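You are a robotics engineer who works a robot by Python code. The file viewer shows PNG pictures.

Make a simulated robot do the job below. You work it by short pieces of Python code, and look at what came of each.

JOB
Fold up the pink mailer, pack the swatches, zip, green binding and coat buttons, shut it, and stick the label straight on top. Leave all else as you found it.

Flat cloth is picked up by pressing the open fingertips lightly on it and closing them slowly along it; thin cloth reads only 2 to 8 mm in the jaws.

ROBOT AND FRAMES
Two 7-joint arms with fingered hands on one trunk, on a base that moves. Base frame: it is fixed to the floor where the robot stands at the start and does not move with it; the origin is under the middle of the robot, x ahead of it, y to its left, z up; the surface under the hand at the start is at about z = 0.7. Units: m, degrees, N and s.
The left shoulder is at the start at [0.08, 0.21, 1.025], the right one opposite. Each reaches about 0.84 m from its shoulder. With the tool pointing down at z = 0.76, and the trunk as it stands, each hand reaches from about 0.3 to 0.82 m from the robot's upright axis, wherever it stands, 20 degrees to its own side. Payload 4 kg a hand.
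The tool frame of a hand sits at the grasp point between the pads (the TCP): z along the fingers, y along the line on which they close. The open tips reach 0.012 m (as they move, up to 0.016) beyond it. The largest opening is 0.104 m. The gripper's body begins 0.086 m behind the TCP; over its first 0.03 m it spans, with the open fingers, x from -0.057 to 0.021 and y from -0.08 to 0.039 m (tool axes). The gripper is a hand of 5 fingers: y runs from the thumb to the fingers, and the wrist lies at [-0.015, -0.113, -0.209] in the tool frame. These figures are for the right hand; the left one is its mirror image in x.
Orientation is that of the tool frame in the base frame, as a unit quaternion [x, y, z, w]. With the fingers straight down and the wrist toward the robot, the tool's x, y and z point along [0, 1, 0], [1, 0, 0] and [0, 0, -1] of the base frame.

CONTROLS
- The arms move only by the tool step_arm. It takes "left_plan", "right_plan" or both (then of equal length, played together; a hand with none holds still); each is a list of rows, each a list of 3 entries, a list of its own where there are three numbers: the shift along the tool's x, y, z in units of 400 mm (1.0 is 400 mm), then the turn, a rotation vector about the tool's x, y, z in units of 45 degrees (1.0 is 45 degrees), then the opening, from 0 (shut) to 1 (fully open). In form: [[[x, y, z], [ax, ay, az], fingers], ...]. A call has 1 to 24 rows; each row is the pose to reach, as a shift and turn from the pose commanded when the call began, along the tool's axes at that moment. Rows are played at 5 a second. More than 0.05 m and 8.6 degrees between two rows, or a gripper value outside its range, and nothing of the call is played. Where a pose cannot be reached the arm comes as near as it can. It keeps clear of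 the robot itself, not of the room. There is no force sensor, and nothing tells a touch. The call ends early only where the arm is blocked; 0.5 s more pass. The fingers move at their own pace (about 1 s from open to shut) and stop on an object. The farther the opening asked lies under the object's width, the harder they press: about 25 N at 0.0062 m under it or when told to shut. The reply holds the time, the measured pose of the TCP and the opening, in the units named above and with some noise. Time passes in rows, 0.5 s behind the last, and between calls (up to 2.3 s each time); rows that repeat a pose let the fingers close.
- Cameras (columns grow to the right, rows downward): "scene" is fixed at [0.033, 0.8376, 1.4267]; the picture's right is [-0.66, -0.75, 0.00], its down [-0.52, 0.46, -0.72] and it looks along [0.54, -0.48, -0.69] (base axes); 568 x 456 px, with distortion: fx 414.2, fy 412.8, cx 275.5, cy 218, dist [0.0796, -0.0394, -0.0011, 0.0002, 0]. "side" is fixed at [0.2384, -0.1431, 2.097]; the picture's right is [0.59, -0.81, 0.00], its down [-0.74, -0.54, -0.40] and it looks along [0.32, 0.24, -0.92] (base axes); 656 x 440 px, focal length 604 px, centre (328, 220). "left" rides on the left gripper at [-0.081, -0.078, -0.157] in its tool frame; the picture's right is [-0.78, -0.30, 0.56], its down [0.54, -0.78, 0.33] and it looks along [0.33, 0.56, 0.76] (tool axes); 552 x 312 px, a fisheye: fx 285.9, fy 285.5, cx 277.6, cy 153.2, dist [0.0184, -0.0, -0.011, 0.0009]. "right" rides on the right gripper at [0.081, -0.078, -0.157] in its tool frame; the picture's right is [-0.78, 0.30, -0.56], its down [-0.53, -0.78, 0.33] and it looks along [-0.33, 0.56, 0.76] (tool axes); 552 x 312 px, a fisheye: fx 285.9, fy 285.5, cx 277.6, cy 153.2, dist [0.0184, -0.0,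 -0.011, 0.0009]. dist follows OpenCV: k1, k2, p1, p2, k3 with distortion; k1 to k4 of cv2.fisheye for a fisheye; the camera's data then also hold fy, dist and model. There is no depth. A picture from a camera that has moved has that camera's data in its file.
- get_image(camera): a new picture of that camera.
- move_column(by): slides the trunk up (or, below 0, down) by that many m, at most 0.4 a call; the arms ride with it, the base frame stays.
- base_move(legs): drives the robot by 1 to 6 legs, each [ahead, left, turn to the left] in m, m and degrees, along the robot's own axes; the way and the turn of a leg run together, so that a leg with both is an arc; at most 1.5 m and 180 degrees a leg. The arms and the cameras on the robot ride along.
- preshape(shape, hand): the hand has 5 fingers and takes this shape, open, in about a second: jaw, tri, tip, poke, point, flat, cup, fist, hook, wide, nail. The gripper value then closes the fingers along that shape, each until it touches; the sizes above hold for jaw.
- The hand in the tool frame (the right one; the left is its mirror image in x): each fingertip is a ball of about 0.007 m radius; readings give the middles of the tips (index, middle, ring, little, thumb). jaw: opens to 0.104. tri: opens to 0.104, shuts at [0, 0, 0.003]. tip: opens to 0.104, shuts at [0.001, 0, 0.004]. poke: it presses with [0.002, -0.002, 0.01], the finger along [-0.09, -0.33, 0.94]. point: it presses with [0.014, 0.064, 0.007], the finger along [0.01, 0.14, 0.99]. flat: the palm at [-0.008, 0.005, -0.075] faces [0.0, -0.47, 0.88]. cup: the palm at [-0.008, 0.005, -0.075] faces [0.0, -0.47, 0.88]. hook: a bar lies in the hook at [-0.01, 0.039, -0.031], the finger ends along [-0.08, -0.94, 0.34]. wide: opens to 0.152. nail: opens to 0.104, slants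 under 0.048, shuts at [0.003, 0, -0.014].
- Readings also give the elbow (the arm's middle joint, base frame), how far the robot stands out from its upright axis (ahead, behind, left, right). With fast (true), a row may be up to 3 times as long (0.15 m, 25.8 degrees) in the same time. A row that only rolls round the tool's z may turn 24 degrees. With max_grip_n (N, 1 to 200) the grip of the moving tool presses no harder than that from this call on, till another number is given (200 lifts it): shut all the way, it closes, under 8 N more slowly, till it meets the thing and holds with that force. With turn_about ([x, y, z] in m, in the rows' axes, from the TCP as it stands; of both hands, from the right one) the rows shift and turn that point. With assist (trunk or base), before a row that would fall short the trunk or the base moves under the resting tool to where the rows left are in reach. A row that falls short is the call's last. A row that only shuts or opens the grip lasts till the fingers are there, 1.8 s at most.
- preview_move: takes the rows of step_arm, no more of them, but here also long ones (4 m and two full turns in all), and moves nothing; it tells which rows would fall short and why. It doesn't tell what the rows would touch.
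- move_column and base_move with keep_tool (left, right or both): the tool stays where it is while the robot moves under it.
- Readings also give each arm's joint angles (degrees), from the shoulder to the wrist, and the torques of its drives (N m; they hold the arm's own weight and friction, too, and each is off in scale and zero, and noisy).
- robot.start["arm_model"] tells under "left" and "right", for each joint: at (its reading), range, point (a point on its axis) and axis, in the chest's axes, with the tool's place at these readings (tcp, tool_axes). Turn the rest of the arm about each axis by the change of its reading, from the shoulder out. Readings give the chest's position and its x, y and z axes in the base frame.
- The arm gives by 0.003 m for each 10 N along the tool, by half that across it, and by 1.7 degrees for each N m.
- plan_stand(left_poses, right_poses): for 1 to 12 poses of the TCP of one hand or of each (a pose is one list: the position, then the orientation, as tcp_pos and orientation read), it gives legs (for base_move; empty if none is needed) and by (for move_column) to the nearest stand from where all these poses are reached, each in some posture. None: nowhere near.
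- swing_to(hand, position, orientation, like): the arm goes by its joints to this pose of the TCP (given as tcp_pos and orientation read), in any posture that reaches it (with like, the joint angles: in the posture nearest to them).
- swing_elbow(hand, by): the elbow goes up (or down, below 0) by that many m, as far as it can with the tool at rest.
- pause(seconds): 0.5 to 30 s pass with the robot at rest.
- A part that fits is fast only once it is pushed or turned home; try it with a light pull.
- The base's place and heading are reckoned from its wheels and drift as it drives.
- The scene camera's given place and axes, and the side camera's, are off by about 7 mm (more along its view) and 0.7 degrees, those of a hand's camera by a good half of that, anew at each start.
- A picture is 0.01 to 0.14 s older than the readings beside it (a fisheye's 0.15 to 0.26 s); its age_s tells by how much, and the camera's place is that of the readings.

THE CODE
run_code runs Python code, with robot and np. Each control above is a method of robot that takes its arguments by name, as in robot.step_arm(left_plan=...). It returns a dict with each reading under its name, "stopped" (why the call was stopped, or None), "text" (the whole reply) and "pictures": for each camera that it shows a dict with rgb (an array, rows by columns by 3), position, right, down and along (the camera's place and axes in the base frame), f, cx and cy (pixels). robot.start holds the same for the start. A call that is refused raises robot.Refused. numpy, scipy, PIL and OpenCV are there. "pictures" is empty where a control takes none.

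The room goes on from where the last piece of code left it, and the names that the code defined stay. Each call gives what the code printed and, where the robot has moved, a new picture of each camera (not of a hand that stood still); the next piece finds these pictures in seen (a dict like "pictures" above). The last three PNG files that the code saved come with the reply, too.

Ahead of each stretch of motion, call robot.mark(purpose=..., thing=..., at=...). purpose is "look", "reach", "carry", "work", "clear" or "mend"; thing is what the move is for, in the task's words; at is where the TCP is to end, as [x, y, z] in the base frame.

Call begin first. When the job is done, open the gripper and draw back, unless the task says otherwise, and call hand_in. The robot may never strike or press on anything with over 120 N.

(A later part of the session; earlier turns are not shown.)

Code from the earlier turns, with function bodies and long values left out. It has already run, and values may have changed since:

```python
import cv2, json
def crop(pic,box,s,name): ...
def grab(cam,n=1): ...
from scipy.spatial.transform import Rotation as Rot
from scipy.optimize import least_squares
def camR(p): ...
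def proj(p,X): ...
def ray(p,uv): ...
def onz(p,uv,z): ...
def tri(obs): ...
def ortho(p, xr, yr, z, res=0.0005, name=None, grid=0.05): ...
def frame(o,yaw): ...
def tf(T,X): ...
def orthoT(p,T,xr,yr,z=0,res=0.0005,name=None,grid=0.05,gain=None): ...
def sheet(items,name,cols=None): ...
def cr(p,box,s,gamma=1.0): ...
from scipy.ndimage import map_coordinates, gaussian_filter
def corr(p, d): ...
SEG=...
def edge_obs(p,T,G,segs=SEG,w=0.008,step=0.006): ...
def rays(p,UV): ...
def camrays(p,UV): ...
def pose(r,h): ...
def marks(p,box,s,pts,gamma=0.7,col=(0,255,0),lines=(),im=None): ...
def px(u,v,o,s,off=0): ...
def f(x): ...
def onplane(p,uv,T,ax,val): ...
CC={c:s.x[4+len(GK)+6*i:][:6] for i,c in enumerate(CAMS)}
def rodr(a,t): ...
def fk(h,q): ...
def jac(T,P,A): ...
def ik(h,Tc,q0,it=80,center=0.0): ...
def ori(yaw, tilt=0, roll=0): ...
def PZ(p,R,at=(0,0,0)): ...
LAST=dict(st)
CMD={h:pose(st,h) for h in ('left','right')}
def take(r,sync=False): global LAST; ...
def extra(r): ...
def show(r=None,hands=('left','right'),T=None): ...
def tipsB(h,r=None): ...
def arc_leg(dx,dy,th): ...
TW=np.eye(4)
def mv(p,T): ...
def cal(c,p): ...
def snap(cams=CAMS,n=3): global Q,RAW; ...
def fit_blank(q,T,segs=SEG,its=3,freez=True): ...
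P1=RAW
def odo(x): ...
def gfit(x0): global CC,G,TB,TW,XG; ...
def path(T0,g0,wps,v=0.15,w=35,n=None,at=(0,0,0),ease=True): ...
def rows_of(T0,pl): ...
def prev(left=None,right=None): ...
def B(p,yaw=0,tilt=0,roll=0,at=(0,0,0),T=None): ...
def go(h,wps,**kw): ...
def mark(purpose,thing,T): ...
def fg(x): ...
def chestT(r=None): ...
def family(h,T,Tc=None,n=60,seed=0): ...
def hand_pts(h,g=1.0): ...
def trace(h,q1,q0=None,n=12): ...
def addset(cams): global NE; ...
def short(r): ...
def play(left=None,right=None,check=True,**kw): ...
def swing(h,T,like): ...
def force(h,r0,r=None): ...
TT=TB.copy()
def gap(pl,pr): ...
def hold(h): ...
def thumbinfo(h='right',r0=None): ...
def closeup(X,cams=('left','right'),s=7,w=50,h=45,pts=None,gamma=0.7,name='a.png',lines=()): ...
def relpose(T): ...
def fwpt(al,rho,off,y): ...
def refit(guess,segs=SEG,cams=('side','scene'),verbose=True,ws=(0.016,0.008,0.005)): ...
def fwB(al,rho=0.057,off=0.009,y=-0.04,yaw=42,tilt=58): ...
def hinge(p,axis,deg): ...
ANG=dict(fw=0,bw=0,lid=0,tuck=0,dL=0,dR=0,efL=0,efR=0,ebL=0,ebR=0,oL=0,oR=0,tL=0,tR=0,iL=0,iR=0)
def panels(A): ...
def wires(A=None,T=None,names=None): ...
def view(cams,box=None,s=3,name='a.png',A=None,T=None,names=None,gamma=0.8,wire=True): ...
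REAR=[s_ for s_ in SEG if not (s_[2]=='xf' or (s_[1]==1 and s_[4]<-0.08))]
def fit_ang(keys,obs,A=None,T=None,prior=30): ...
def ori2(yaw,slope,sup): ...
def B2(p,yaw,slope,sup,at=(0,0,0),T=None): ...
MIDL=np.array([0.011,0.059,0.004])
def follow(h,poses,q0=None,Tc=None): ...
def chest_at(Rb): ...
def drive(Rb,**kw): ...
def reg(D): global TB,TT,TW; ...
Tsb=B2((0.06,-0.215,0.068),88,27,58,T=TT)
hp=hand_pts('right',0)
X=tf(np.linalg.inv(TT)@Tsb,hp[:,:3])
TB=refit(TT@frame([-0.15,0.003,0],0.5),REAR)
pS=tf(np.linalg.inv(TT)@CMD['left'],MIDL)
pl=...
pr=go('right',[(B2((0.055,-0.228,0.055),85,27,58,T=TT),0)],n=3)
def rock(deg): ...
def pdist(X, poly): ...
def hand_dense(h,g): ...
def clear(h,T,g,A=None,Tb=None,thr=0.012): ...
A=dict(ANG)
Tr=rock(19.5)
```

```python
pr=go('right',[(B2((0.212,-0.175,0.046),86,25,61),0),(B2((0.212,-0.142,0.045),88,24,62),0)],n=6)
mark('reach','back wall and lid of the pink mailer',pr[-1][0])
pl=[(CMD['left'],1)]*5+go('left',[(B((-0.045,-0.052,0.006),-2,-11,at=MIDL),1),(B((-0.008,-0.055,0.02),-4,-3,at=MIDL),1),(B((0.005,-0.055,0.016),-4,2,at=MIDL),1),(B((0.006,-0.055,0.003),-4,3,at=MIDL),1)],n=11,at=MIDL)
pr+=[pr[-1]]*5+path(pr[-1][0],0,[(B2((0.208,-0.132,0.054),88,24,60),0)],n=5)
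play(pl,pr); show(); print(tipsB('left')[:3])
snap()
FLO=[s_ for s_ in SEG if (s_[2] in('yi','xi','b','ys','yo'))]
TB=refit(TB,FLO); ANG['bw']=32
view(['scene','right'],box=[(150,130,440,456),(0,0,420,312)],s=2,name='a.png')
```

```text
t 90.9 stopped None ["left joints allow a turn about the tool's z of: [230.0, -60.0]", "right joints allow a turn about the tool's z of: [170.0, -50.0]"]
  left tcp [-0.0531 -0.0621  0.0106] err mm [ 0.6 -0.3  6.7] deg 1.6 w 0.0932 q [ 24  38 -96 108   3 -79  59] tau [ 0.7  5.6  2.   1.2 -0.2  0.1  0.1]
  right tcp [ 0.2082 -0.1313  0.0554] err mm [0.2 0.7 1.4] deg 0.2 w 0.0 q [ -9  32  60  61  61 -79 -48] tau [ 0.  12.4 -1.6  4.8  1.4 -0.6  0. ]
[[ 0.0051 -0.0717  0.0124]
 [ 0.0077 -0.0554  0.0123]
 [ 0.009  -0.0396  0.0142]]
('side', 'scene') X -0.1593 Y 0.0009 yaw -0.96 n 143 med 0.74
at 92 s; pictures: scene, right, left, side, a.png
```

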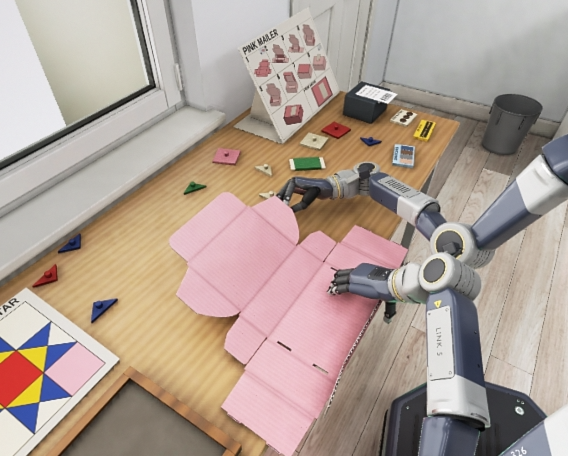

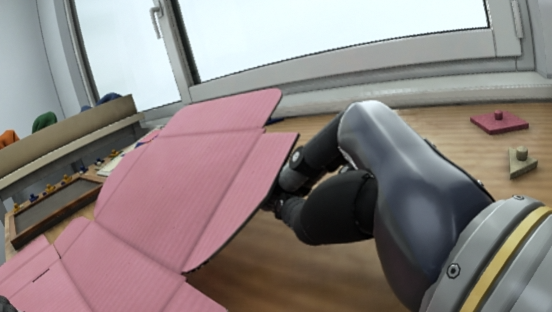

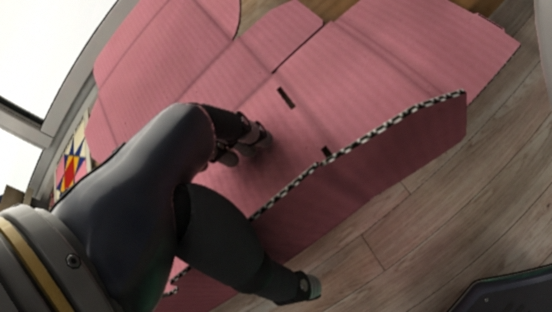

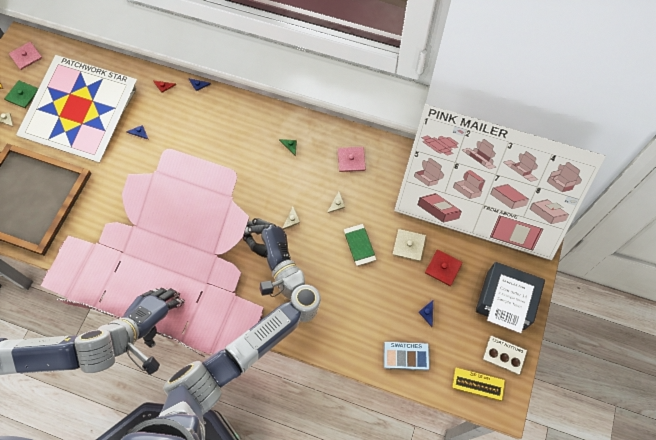

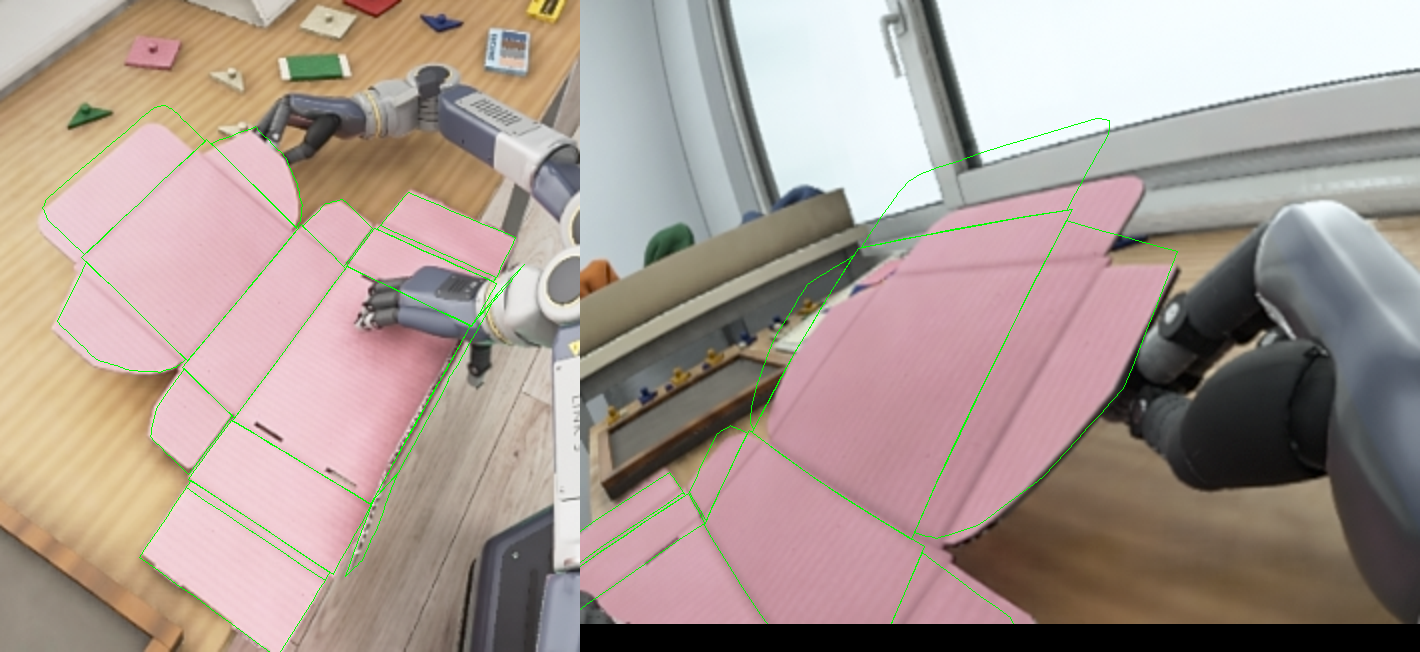

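```python
def masks(q):
    im=gaussian_filter(q['rgb'].astype(float),(0.5,0.5,0)); lum=im.mean(2)+8
    bg=(im[...,2]-im[...,1])/lum; rg=(im[...,0]-im[...,1])/lum
    return bg,rg,im
def boxT(p):
    # p: X,Y,yaw in the table's frame, pitch (rear up), roll (left up), Z
    T=frame([p[0],p[1],p[5]],p[2]); T[:3,:3]=T[:3,:3]@Rot.from_euler('yx',[-p[3],p[4]],degrees=True).as_matrix(); return TT@T
def boxP(T):
    D=np.linalg.inv(TT)@T; return np.array([D[0,3],D[1,3],np.degrees(np.arctan2(D[1,0],D[0,0])),0,0,0.])
def normal(poly):
    o=poly[0]; n=np.sum(np.cross(poly-o,np.roll(poly,-1,0)-o),0); return n/np.linalg.norm(n)
def fitbox(keys,cams=('side','scene','left','right'),p0=None,free=(0,1,2),A0=None,ws=(14,8,4),verbose=True):
    A=dict(A0 or ANG); p=np.array(boxP(TB) if p0 is None else p0,float); free=list(free); M={c:masks(Q[c]) for c in cams}
    a_init=np.array([A[k] for k in keys],float); p_init=p.copy()
    for w in ws:
        T=boxT(p); P=panels(A); obs=[]
        for c in cams:
            q=Q[c]; bg,rg,im=M[c]; H,W=bg.shape; cb=tf(np.linalg.inv(T),q['position']); ww=w*(1 if c in('left','right') else 0.6)+1.5
            sil={}
            for n,(Mn,poly) in P.items():
                U=proj(q,tf(T,np.concatenate([np.linspace(poly[i],poly[(i+1)%len(poly)],6) for i in range(len(poly))]))); sil[n]=np.clip(U,-3000,3000).astype(np.float32)
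            for n,(Mn,poly) in P.items():
                nn=normal(poly); sg=np.sign((cb-poly.mean(0))@nn); cen=poly.mean(0)
                if abs((cb-cen)@nn)/np.linalg.norm(cb-cen)<0.15 or n[0]=='t' and len(n)==2: continue
                for i in range(len(poly)):
                    a,b=poly[i],poly[(i+1)%len(poly)]; L=np.linalg.norm(b-a)
                    if L<0.012: continue
                    for u in np.linspace(0,1,int(L/0.009)+3)[1:-1]:
                        x=a+(b-a)*u+nn*sg*0.001; uv=proj(q,tf(T,np.array([x,x+(b-a)*0.01,x+(cen-x)*0.05])))
                        if not(ww+3<uv[0,0]<W-ww-3 and ww+3<uv[0,1]<H-ww-3): continue
                        d=uv[1]-uv[0]; d=np.array([-d[1],d[0]])/(np.linalg.norm(d)+1e-9)
                        if d@(uv[2]-uv[0])>0: d=-d
                        o=uv[0]+d*3
                        if any(cv2.pointPolygonTest(s_,(float(o[0]),float(o[1])),False)>0 for m,s_ in sil.items() if m!=n): continue
                        ss=np.arange(-ww,ww+3,0.5); S=uv[0]+ss[:,None]*d; g=lambda Z: map_coordinates(Z,[S[:,1],S[:,0]],order=1)
                        b_,r_=g(bg),g(rg); pk=(b_>-0.09)&(r_>0.075)
                        if not pk[:3].all() or pk[-3:].any() or not (b_[-3:].mean()<-0.035 or g(im.mean(2))[-3:].mean()>215): continue
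                        k=np.argmin(pk); v=np.minimum(b_+0.09,(r_-0.075)*2); s0=np.interp(0,[v[k],v[k-1]],[ss[k],ss[k-1]])
                        obs.append((c,n,i,u,sg,uv[0]+d*s0,d))
        def f(x):
            pp=p.copy(); pp[free]=x[:len(free)]; A.update(zip(keys,x[len(free):])); T=boxT(pp); P=panels(A); N={n:normal(v[1]) for n,v in P.items()}; res=[]
            for c in cams:
                ob=[o for o in obs if o[0]==c]
                if not ob: continue
                X=np.array([P[n][1][i]*(1-u)+P[n][1][(i+1)%len(P[n][1])]*u+N[n]*sg*0.001 for _,n,i,u,sg,_,_ in ob])
                res+=list(((proj(Q[c],tf(T,X))-np.array([o[5] for o in ob]))*np.array([o[6] for o in ob])).sum(1)/(2.0 if c in('left','right') else 0.7))
            return np.r_[res,(x[len(free):]-a_init)/25,((pp-p_init)/np.array([.03,.03,10,8,5,.01]))[free]]
        s=least_squares(f,np.r_[p[free],[A[k] for k in keys]],loss='cauchy',x_scale=np.r_[np.array([.001,.001,.3,.3,.3,.001])[free],np.ones(len(keys))],max_nfev=25)
        p[free]=s.x[:len(free)]; A.update(zip(keys,s.x[len(free):]))
    if verbose:
        from collections import Counter
        cn=Counter(o[1] for o in obs); print('pose',p.round(4),{k:(round(float(A[k]),1),cn.get(k,0)) for k in keys},'n',dict(Counter(o[0] for o in obs)),'med',np.median(np.abs(s.fun)).round(2))
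    return p,A
ANG.update(bw=25,dR=20,lid=0,fw=80)
p,A=fitbox(['bw','lid','dR','dL','tuck','fw','efR','efL'],free=(0,1,2,3,4,5))
view(['scene','right'],box=[(150,130,440,456),(0,0,420,312)],s=2,name='a.png',A=A,T=boxT(p))
ANG.update(A); TB=boxT(np.r_[p[:3],0,0,0]); print(tipsB('left')[:3]); print(tipsB('right')[0])
```

```text
pose [-0.1611  0.0001 -0.8771  4.6329  0.0172  0.0016] {'bw': (11.9, 0), 'lid': (8.3, 7), 'dR': (15.7, 57), 'dL': (-0.0, 85), 'tuck': (0.5, 94), 'fw': (90.1, 11), 'efR': (-8.3, 13), 'efL': (-8.0, 0)} n {'side': 163, 'scene': 187, 'left': 105, 'right': 78} med 0.48
[[ 0.0109 -0.0771  0.0124]
 [ 0.0148 -0.0611  0.0123]
 [ 0.0173 -0.0454  0.0142]]
[ 0.2047 -0.1481  0.0584]
at 92 s; pictures: a.png
```

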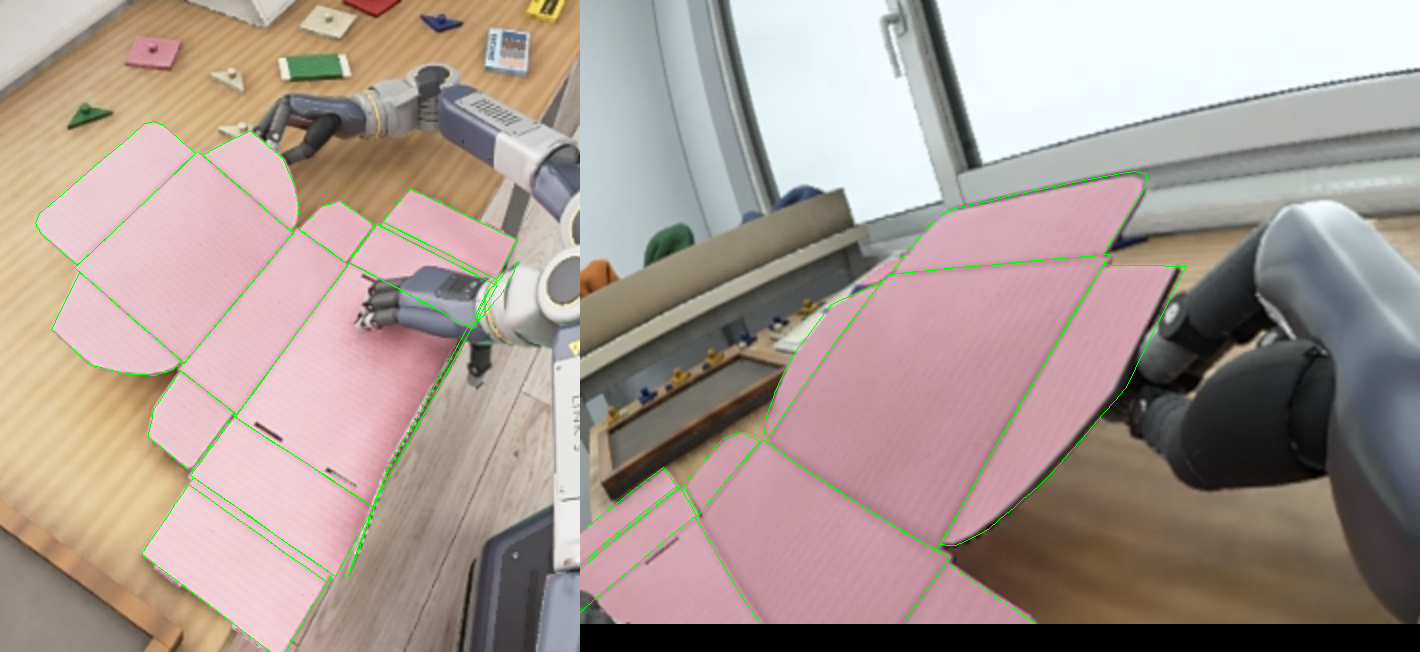

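```python
pS=tf(np.linalg.inv(TT)@CMD['left'],MIDL); print(pS)
pl=go('left',[(B((pS[0]+0.02,pS[1],0.002),-9,3,at=MIDL,T=TT),1)],n=5,at=MIDL)
def bwB(a,rho,y,sl,su,off=0.016,yaw=88,T=None):
    al=np.radians(a); return B2((0.0742+rho*np.cos(al)+off*np.sin(al),y,0.001+rho*np.sin(al)-off*np.cos(al)),yaw,sl,su,T=T)
T1=TB@frame([0.008,0,0],0)
pr=[(CMD['right'],0)]*4+go('right',[(bwB(35,0.143,-0.125,25,52,T=T1),0),(bwB(50,0.132,-0.10,28,36,T=T1),0)],n=7)
mark('work','back wall of the pink mailer',pr[-1][0]); play(pl,pr); show(T=TT)
snap(); ANG.update(bw=38,lid=15,dR=15,fw=92)
p,A=fitbox(['bw','lid','dR','fw'],p0=boxP(T1)+[0,0,0,4,0,0.001],free=(0,1,2,3,4,5),ws=(22,14,8,4))
view(['scene','right'],box=[(150,100,440,456),(0,0,420,312)],s=1.8,name='a.png',A=A,T=boxT(p))
ANG.update(A); TB=boxT(np.r_[p[:3],0,0,0]); print(tipsB('left')[:3]); print(tipsB('right')[0])
```

```text
[-0.1489 -0.0606  0.003 ]
t 95.2 stopped None ["left joints allow a turn about the tool's z of: [220.0, -60.0]", "right joints allow a turn about the tool's z of: [120.0, -60.0]"]
  left tcp [-0.1846 -0.0613  0.0088] err mm [4.4 0.9 5.9] deg 1.3 w 0.0912 q [ 21  40 -92 104   5 -77  58] tau [-0.6  5.4  1.4  3.5  0.4  0.1 -0. ]
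  right tcp [ 0.0182 -0.1018  0.0924] err mm [1.5 0.8 0.5] deg 0.3 w 0.0 q [-10  35  54  61  66 -89 -65] tau [-0.2 12.  -0.9  4.6  1.2 -0.2  0.1]
pose [-0.164   0.0056  6.3277  0.6097  0.0244 -0.0004] {'bw': (0.4, 0), 'lid': (-1.5, 6), 'dR': (31.7, 71), 'fw': (92.7, 18)} n {'side': 172, 'scene': 186, 'left': 114, 'right': 84} med 0.4
[[ 0.0275 -0.0847  0.0104]
 [ 0.0355 -0.0693  0.0104]
 [ 0.036  -0.0532  0.0127]]
[ 0.1641 -0.1221  0.0932]
at 97 s; pictures: scene, right, left, side, a.png
```

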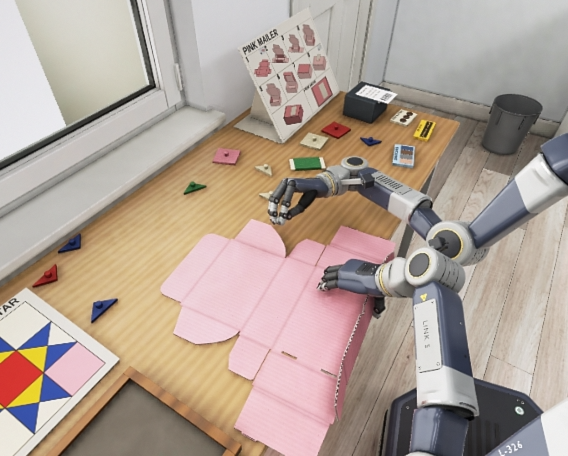

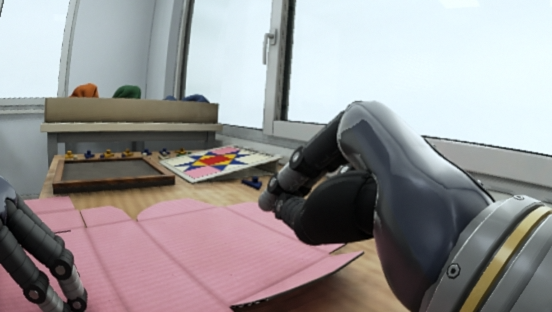

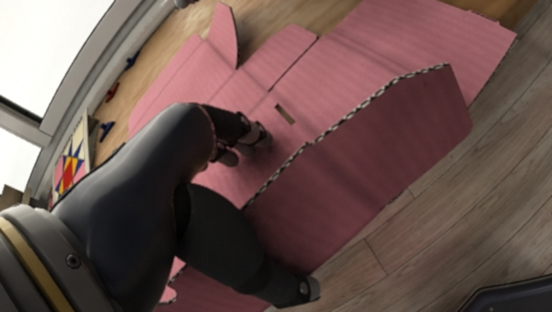

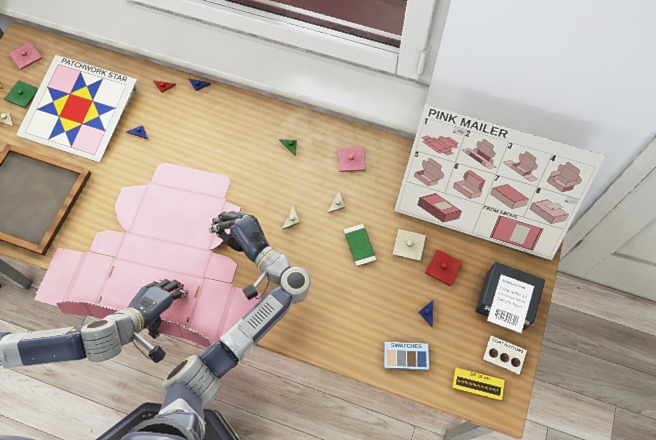

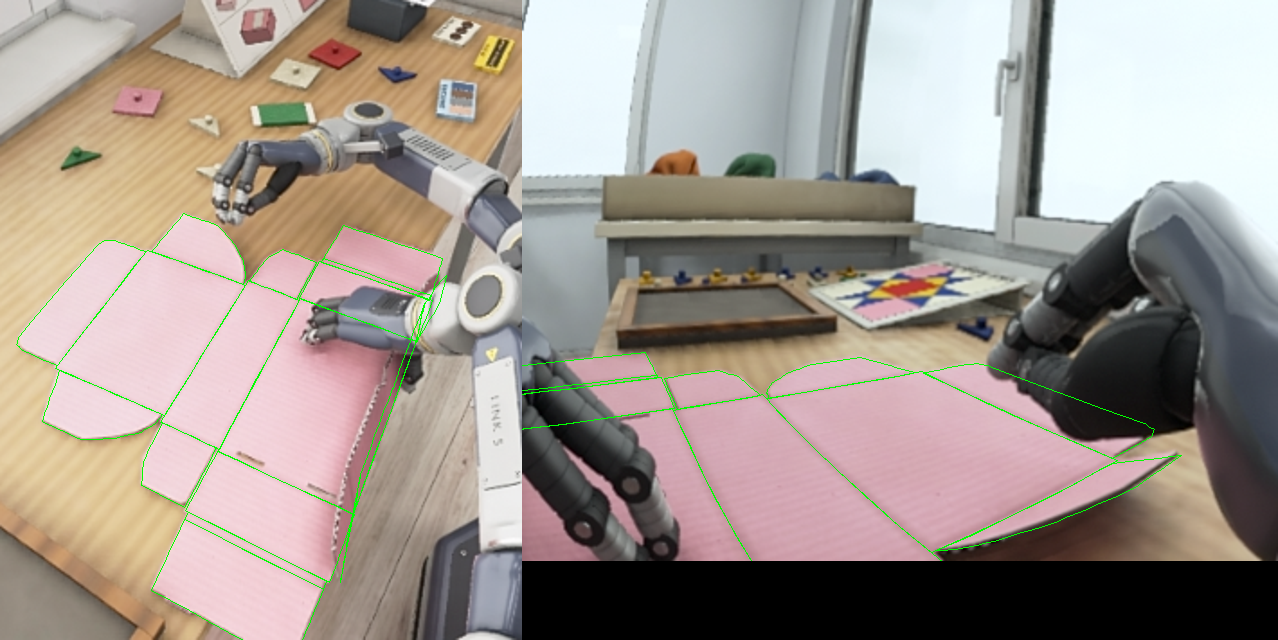

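```python
ANG.update(bw=0,lid=0,dR=32,fw=78); TB=boxT([-0.1635,0.0056,6.33,0,0,0]); TB2=boxT([-0.134,0.004,0,0,0,0])
def rockT(deg,T): return TT@hinge((-0.184,0,-0.001),(0,-1,0),deg)@np.linalg.inv(TT)@T
def lidB(a,rho,y,eta,zeta,off=0.016,lb=0,spin=0,T=None):
    """right hand behind the lid, index side toward it; a: angle of the back wall, lb: bend of the lid crease"""
    al=np.radians(a); bl=np.radians(a+lb if rho>0.071 else a); e=np.array([np.cos(bl),0,np.sin(bl)]); n=np.array([-np.sin(bl),0,np.cos(bl)]); Y=np.array([0,1.,0])
    p=np.array([0.0742,y,0.001])+0.071*np.array([np.cos(al),0,np.sin(al)])+(rho-0.071)*e-off*n
    R=np.c_[n,e,Y]@Rot.from_euler('xyz',[eta,zeta,spin],degrees=True).as_matrix()[:,:]
    R=np.c_[n,e,Y]@Rot.from_euler('XYZ',[eta,zeta,spin],degrees=True).as_matrix()
    return (TB if T is None else T)@PZ(p,R)
Tr=rockT(24,TB2)
for eta,zeta,spin,off in [(0,-8,10,0.027),(5,-8,10,0.027),(5,-5,15,0.027),(8,-5,10,0.027)]:
    T=lidB(0,0.14,-0.075,eta,zeta,off,spin=spin,T=Tr); print(eta,zeta,spin,tf(np.linalg.inv(TT),T[:3,3]).round(3),clear('right',T,0,Tb=Tr,thr=0.04))
Tp=B((-0.0775,-0.04,0.017),0,12); 
Tp2=TB2@np.linalg.inv(TB)@Tp; Tp3=rockT(24,Tp2); Tp3[:3,:3]=B((0,0,0),0,25,T=TB2)[:3,:3]; Tp3[2,3]-=0.002
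pl=go('left',[(B((-0.035,-0.06,0.021),-9,5),0.9),(Tp,0.15)],n=6); pl+=path(pl[-1][0],0.15,[(Tp2,0),(Tp3,0)],n=12)
print(robot.preview_move(left_plan=rows_of(CMD['left'],pl))['text'].split('\n')[0]); q=follow('left',[Tp,Tp2,Tp3]); print(fk('left',q)[1][5])
print(clear('left',Tp,0.03),clear('left',Tp3,0.03,Tb=Tr))
```

```text
0 -8 10 [ 0.068 -0.071  0.084] {'bw': (22, '5-6'), 'lid': (4, '5'), 'tuck': (39, '7'), 'dR': (4, '5'), 'ebR': (5, '13'), 'oR': (34, '13-14'), 'tR': (30, '13-14'), 'iR': (-20, '14'), 'table': (14, '14')}
5 -8 10 [ 0.068 -0.071  0.084] {'bw': (27, '5-6'), 'lid': (4, '5'), 'tuck': (36, '7'), 'dR': (4, '5'), 'ebR': (16, '13'), 'iR': (0, '14'), 'table': (22, '14')}
5 -5 15 [ 0.068 -0.071  0.084] {'bw': (27, '5-6'), 'lid': (3, '5'), 'tuck': (38, '7'), 'dR': (3, '5'), 'ebR': (17, '13'), 'iR': (1, '14'), 'table': (21, '14')}
8 -5 10 [ 0.068 -0.071  0.084] {'bw': (31, '5-6'), 'lid': (6, '5'), 'tuck': (35, '7'), 'dR': (6, '5'), 'ebR': (24, '6'), 'iR': (13, '14'), 'table': (17, '14')}
every row is in reach
[  28.   30. -106.  113.  -19.  -91.   74.] 0.0000 elbow [ 0.2   0.3  -0.26]
[  32.   35. -106.  113.  -12.  -82.   69.] 0.0000 elbow [ 0.22  0.32 -0.24]
[  40.   34. -125.  110.  -34.  -77.   84.] 0.0000 elbow [ 0.2   0.34 -0.24]
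[ 0.1982  0.0347 -0.2289]
{'floor': (4, '1'), 'fw': (-2, '4')} {'floor': (1, '1'), 'fw': (-3, '1')}
at 99 s; pictures: scene, side
```

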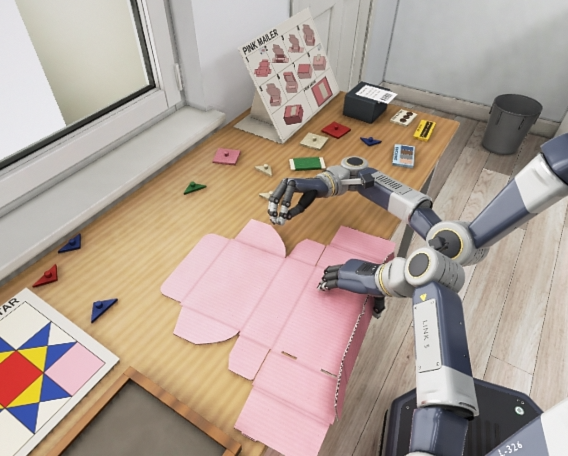

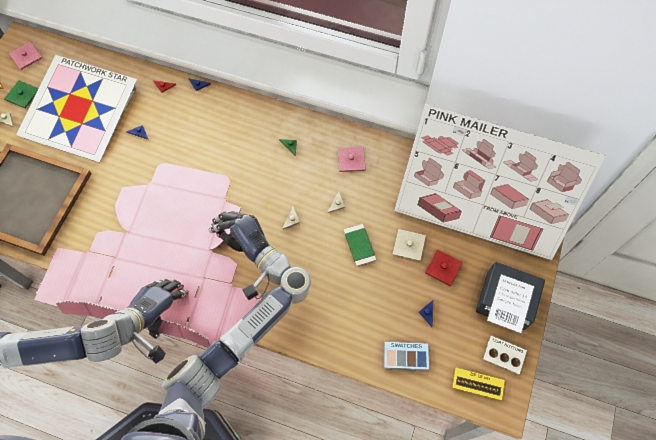

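```python
Tsb=lidB(0,0.14,-0.20,9,-5,0.028,spin=8,T=Tr)
pl=go('left',[(B((-0.033,-0.062,0.017),-12,4),0.95),(B((-0.06,-0.05,0.02),-5,9),0.45),(Tp,0.12)],n=9)+[(Tp,0.0)]
pr=go('right',[(B2((0.05,-0.17,0.105),88,18,55,T=TT),0),(Tsb,0)],n=10)
mark('mend','front wall of the pink mailer: pinch it to square the blank',Tp); play(pl,pr,max_grip_n=12); show(hands=['left']); print(tipsB('left'))
pl=go('left',[(Tp2,0)],n=7); mark('mend','pink mailer: square it',Tp2); play(pl); show(hands=['left'])
snap(); p,A=fitbox(['fw','dR'],p0=boxP(TB2)); view(['scene','left'],box=[(140,180,420,456),(150,0,552,312)],s=1.8,name='a.png',A=A,T=boxT(p))
```

```text
t 101.5 stopped None ["left joints allow a turn about the tool's z of: [100.0, -40.0]", "right joints allow a turn about the tool's z of: [120.0, -20.0]"]
  left tcp [-0.0763 -0.0417  0.0178] err mm [ 1.2 -1.7  0.8] deg 0.2 w 0.0054 q [  26   31 -106  113  -18  -92   76] tau [-0.6  5.2  2.8  5.6 -0.8  0.3  0. ]
[[-0.0612 -0.0477  0.018 ]
 [-0.0677 -0.0305  0.0142]
 [-0.0695 -0.0153  0.0175]
 [-0.0701  0.0004  0.0305]
 [-0.0848 -0.0417  0.0126]]
t 103.5 stopped None ["left joints allow a turn about the tool's z of: [90.0, -50.0]"]
  left tcp [-0.0505 -0.0362  0.0178] err mm [ 1.8 -0.2  0.8] deg 0.5 w 0.0024 q [  30   36 -106  113  -11  -83   71] tau [-0.1  5.8  3.   5.7 -1.2  0.4  0.1]
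pose [-0.1349  0.0172  8.7006  0.      0.      0.    ] {'fw': (83.2, 5), 'dR': (30.1, 4)} n {'side': 50, 'scene': 33, 'left': 46, 'right': 39} med 1.14
at 103 s; pictures: scene, right, left, side, a.png
```

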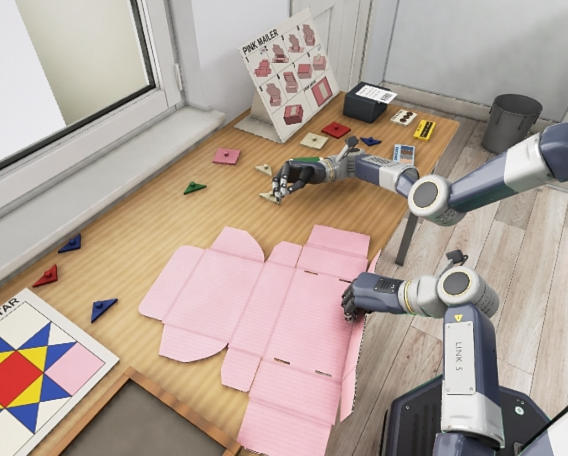

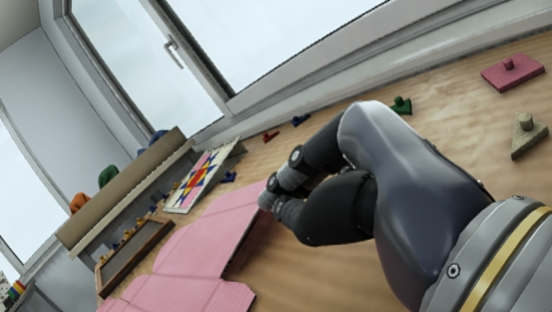

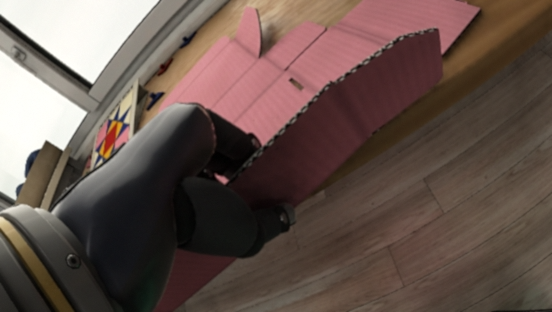

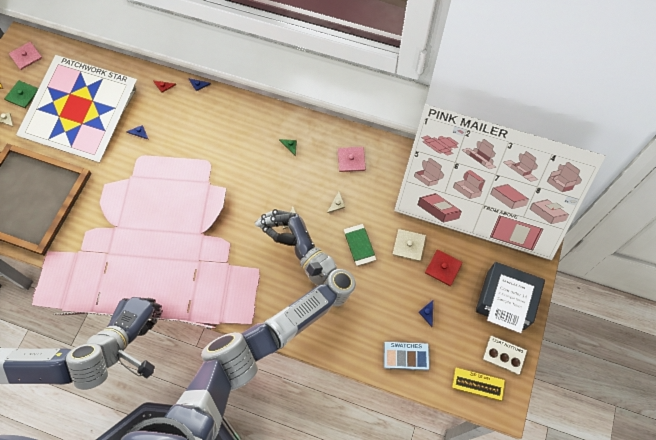

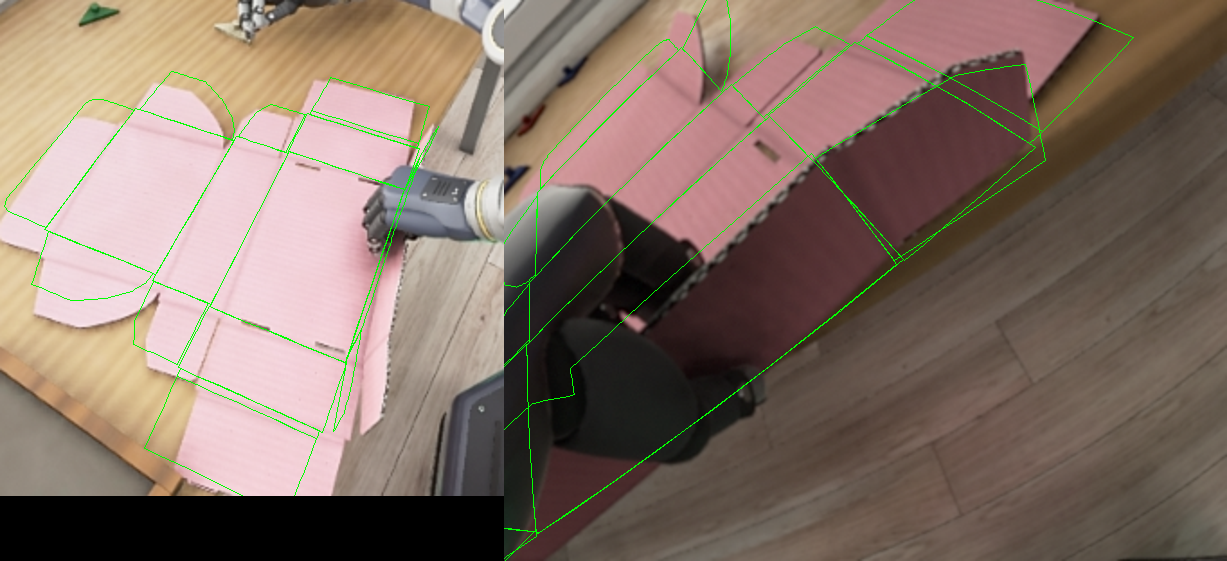

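```python
p,A=fitbox(['fw','dR'],p0=[-0.145,0.025,15,0,0,0],ws=(22,14,8,4),cams=('side','scene'))
TB=boxT(p); ANG.update(A); print(tipsB('left')); print(np.array(LAST['left_fingertips']))
I=orthoT(Q['side'],TT,(-0.32,0.3),(-0.32,0.5),0.002,0.001); I0=orthoT(mv(corr(P1['side'],CC['side']),TW),TT,(-0.32,0.3),(0.15,0.5),0.002,0.001); sheet([I,I0],'a.png')
```

```text
pose [-0.1414  0.0205 14.4135  0.      0.      0.    ] {'fw': (72.3, 13), 'dR': (31.9, 49)} n {'side': 181, 'scene': 186} med 0.46
[[-0.072  -0.0463  0.0174]
 [-0.071  -0.0282  0.0148]
 [-0.0702 -0.0122  0.0189]
 [-0.0651  0.0027  0.0314]
 [-0.0844 -0.0372  0.0149]]
[[-0.0063  0.0098  0.0024]
 [ 0.0114  0.0058  0.0044]
 [ 0.0272  0.0035 -0.0002]
 [ 0.043   0.0072 -0.012 ]
 [-0.0006 -0.0047  0.0019]]
at 103 s; pictures: a.png
```

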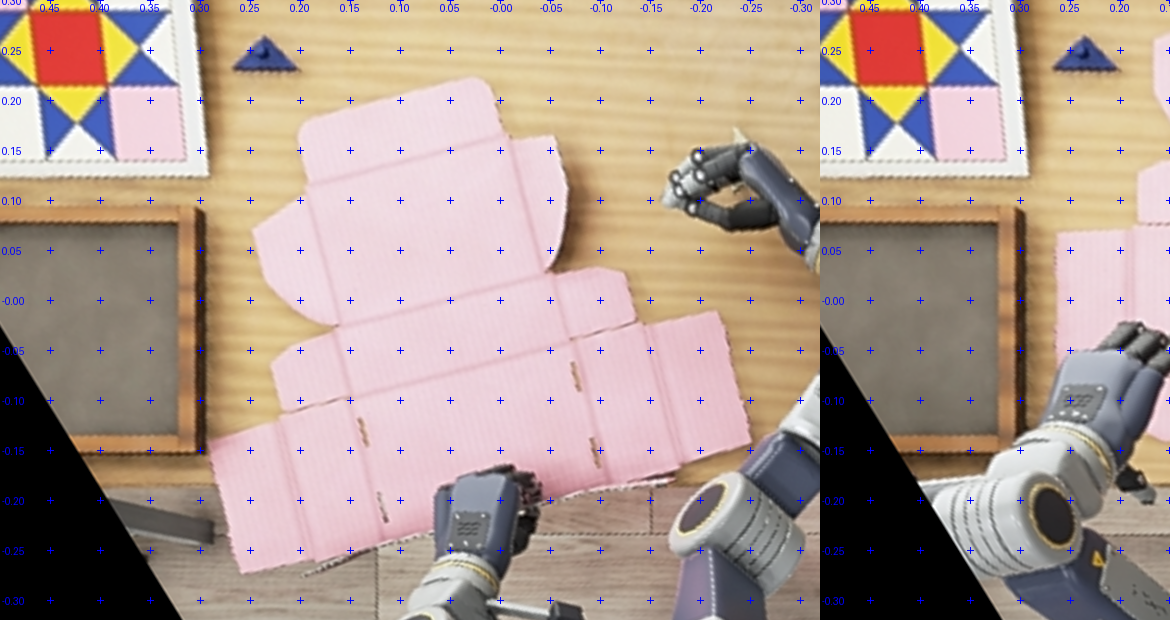

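```python
def turned(T,deg,shift=(0,0,0)):
    T2=T.copy(); T2[:3,:3]=Rot.from_euler('z',deg,degrees=True).as_matrix()@T[:3,:3]; T2[:3,3]+=TT[:3,:3]@np.array(shift,float); return T2
T1=turned(CMD['left'],-20,(-0.004,-0.002,0))
pl=go('left',[(T1,0)],n=8); mark('mend','pink mailer: square it',T1); play(pl,max_grip_n=25); show(hands=['left'],T=TT); print(np.array(LAST['left_fingertips']))
snap(); orthoT(Q['side'],TT,(-0.32,0.3),(-0.32,0.4),0.002,0.001,'a.png')
```

```text
t 105.5 stopped None ["left joints allow a turn about the tool's z of: [70.0, -80.0]"]
  left tcp [-0.213  -0.0389  0.0185] err mm [ 2.5 -0.9  1.5] deg 0.1 w 0.0017 q [  40   48 -113  115    1  -62   61] tau [-0.7  6.4  4.1  5.1 -0.8  0.5  0. ]
[[-0.0063  0.0098  0.0024]
 [ 0.0124  0.0039  0.0032]
 [ 0.0259  0.0009 -0.0024]
 [ 0.043   0.0072 -0.012 ]
 [-0.0016 -0.0036  0.0023]]
at 106 s; pictures: scene, left, side, a.png
```

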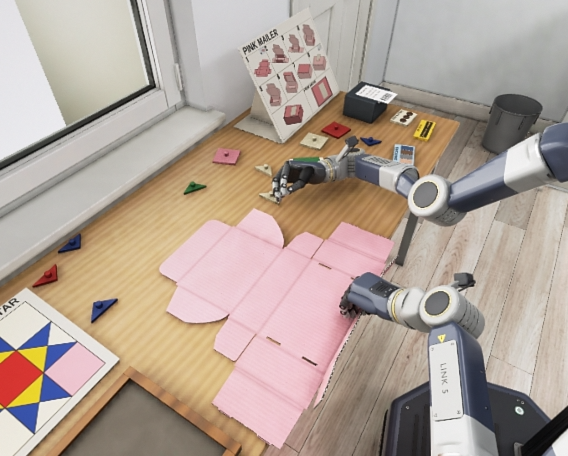

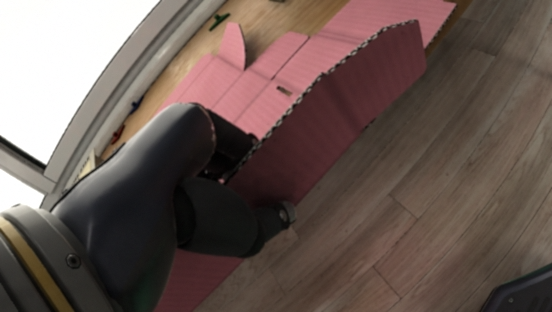

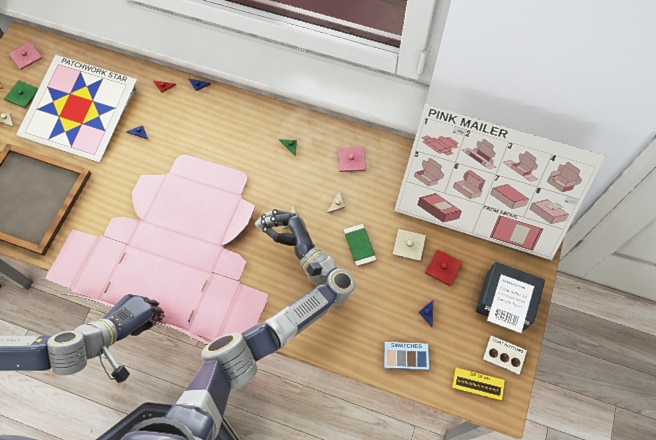

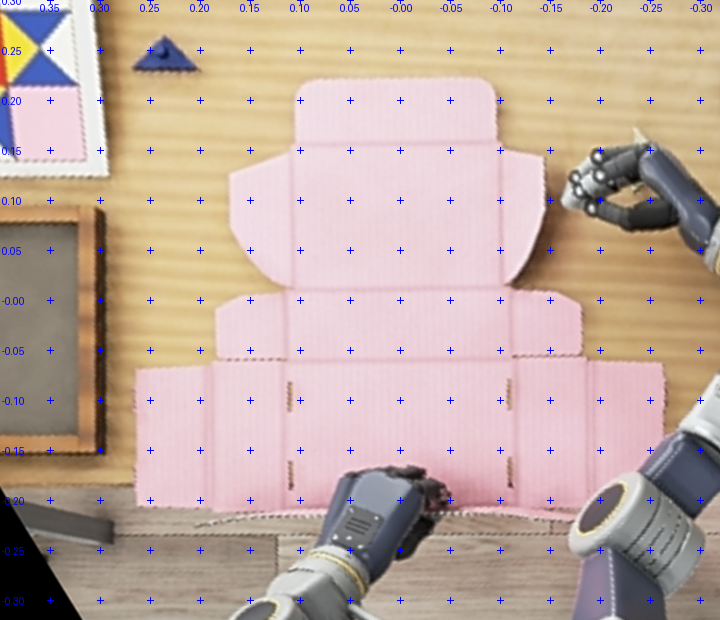

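```python
p,A=fitbox(['fw','dR'],p0=[-0.134,0.002,0.7,0,0,0],cams=('side','scene')); TB=boxT(p); ANG.update(A); TB2=TB.copy(); Tp2=CMD['left'].copy()
def rockhand(deg,hand,dz):
    T=rockT(deg,Tp2); T[:3,:3]=rockT(hand,Tp2)[:3,:3]; T[2,3]+=dz; return T
pl=go('left',[(rockhand(8,6,-0.001),0),(rockhand(16,12,-0.0015),0),(rockhand(24,19,-0.002),0)],n=9)
mark('work','back wall and lid of the pink mailer: rock the blank',pl[-1][0]); play(pl); show(hands=['left'],T=TT)
snap(); p,A=fitbox(['bw','lid','dR'],p0=[-0.134-0.004,0.002,0.7,22,0,0.018],free=(0,1,2,3,4,5),ws=(25,14,8,4))
view(['scene','right'],box=[(140,130,440,456),(0,0,420,312)],s=1.8,name='a.png',A=A,T=boxT(p))
```

```text
pose [-0.1334 -0.0004  0.6533  0.      0.      0.    ] {'fw': (73.0, 0), 'dR': (31.2, 48)} n {'side': 167, 'scene': 173} med 0.48
t 107.8 stopped None ["left joints allow a turn about the tool's z of: [320.0, -220.0]"]
  left tcp [-0.2205 -0.0393  0.0016] err mm [-0.4 -1.3  0.9] deg 0.1 w 0.0007 q [  52   41 -135  112  -41  -56   78] tau [-0.2  5.4  3.4  5.  -0.8 -0.1 -0. ]
pose [-0.1292 -0.0233 -0.4311  7.946   0.3911  0.025 ] {'bw': (33.4, 0), 'lid': (-22.3, 22), 'dR': (36.3, 33)} n {'side': 40, 'scene': 41, 'left': 47, 'right': 90} med 0.72
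at 108 s; pictures: scene, left, side, a.png
```

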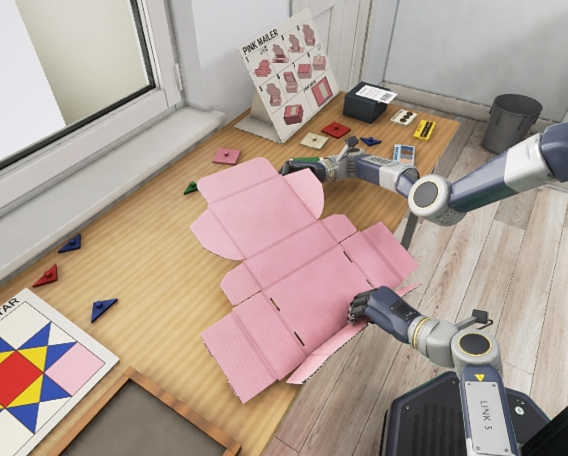

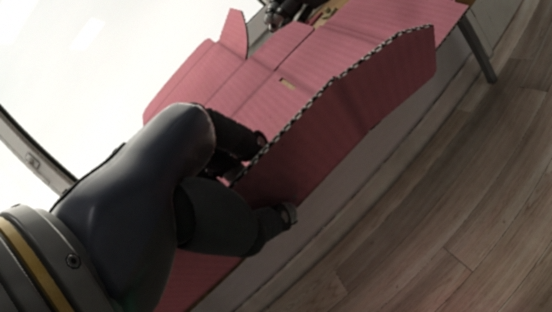

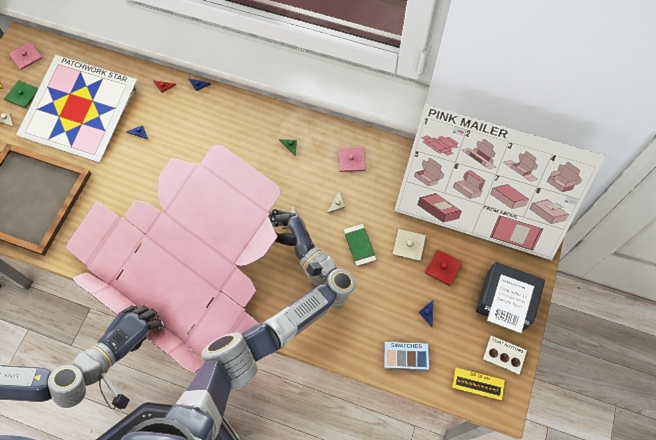

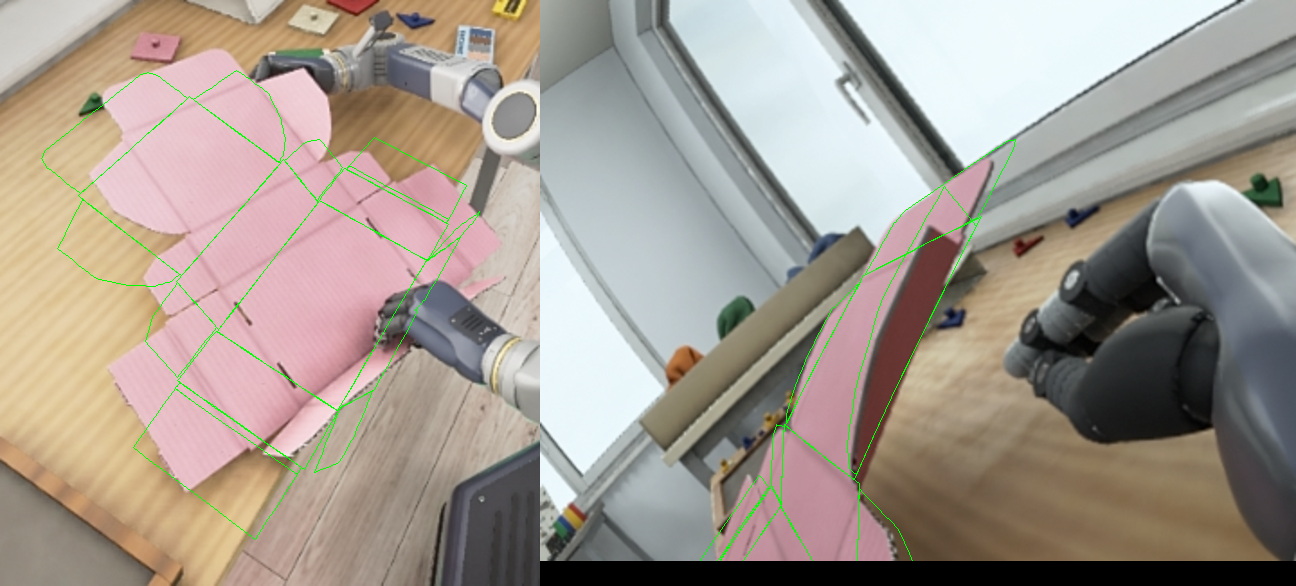

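```python
def TtoP(T):
    D=np.linalg.inv(TT)@T; s=least_squares(lambda p:(np.linalg.inv(TT)@boxT(p)-D)[:3].ravel(),boxP(T)); return s.x
ANG.update(bw=-1,lid=-1,dR=32,fw=73)
best=None
for yw in (-11,-16):
    c=np.array([-0.213,-0.039])+Rot.from_euler('z',yw,degrees=True).as_matrix()[:2,:2]@[0.079,0.039]
    p,A=fitbox(['bw','dR','fw'],p0=TtoP(rockT(23,boxT([c[0],c[1],yw,0,0,0]))),free=(0,1,2,3,4,5),ws=(25,18,10,5))
view(['scene','right'],box=[(140,130,440,456),(0,0,420,312)],s=1.8,name='a.png',A=A,T=boxT(p))
```

```text
pose [ -0.1348  -0.0283 -16.1983  20.9603   6.4986   0.0211] {'bw': (2.3, 0), 'dR': (29.3, 28), 'fw': (69.4, 27)} n {'side': 170, 'scene': 187, 'left': 38, 'right': 22} med 0.48
pose [ -0.1348  -0.0283 -16.2021  20.9651   6.493    0.0211] {'bw': (2.2, 0), 'dR': (29.3, 28), 'fw': (69.4, 27)} n {'side': 171, 'scene': 186, 'left': 37, 'right': 21} med 0.47
at 108 s; pictures: a.png
```

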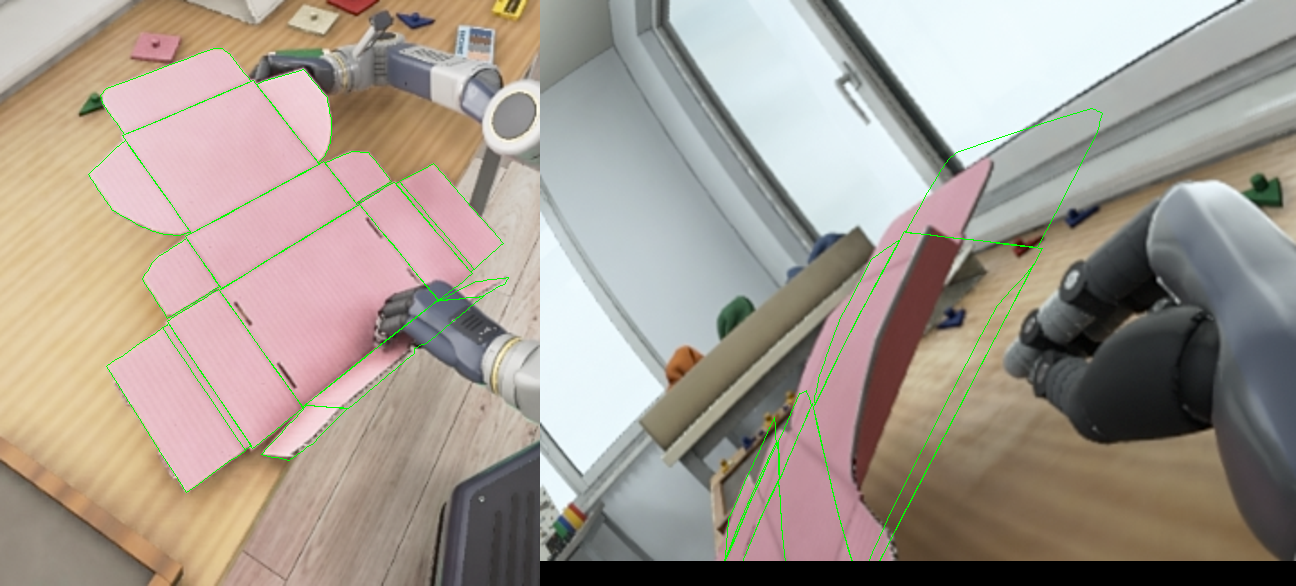

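```python
ANG.update(bw=0,lid=0,dR=31,fw=70); pold=p.copy()
snap(); 
p,A=fitbox(['dR','fw'],p0=pold,free=(0,1,2,3,4,5),ws=(25,18,10,5),cams=('side','scene'))
view(['scene','right','side'],box=[(140,130,440,456),(0,0,420,312),(50,130,370,400)],s=1.6,name='a.png',A=A,T=boxT(p))
```

```text
pose [ -0.1348  -0.0283 -16.2091  21.9934   6.4707   0.0213] {'dR': (29.4, 27), 'fw': (70.4, 24)} n {'side': 168, 'scene': 188} med 0.4
at 108 s; pictures: a.png
```

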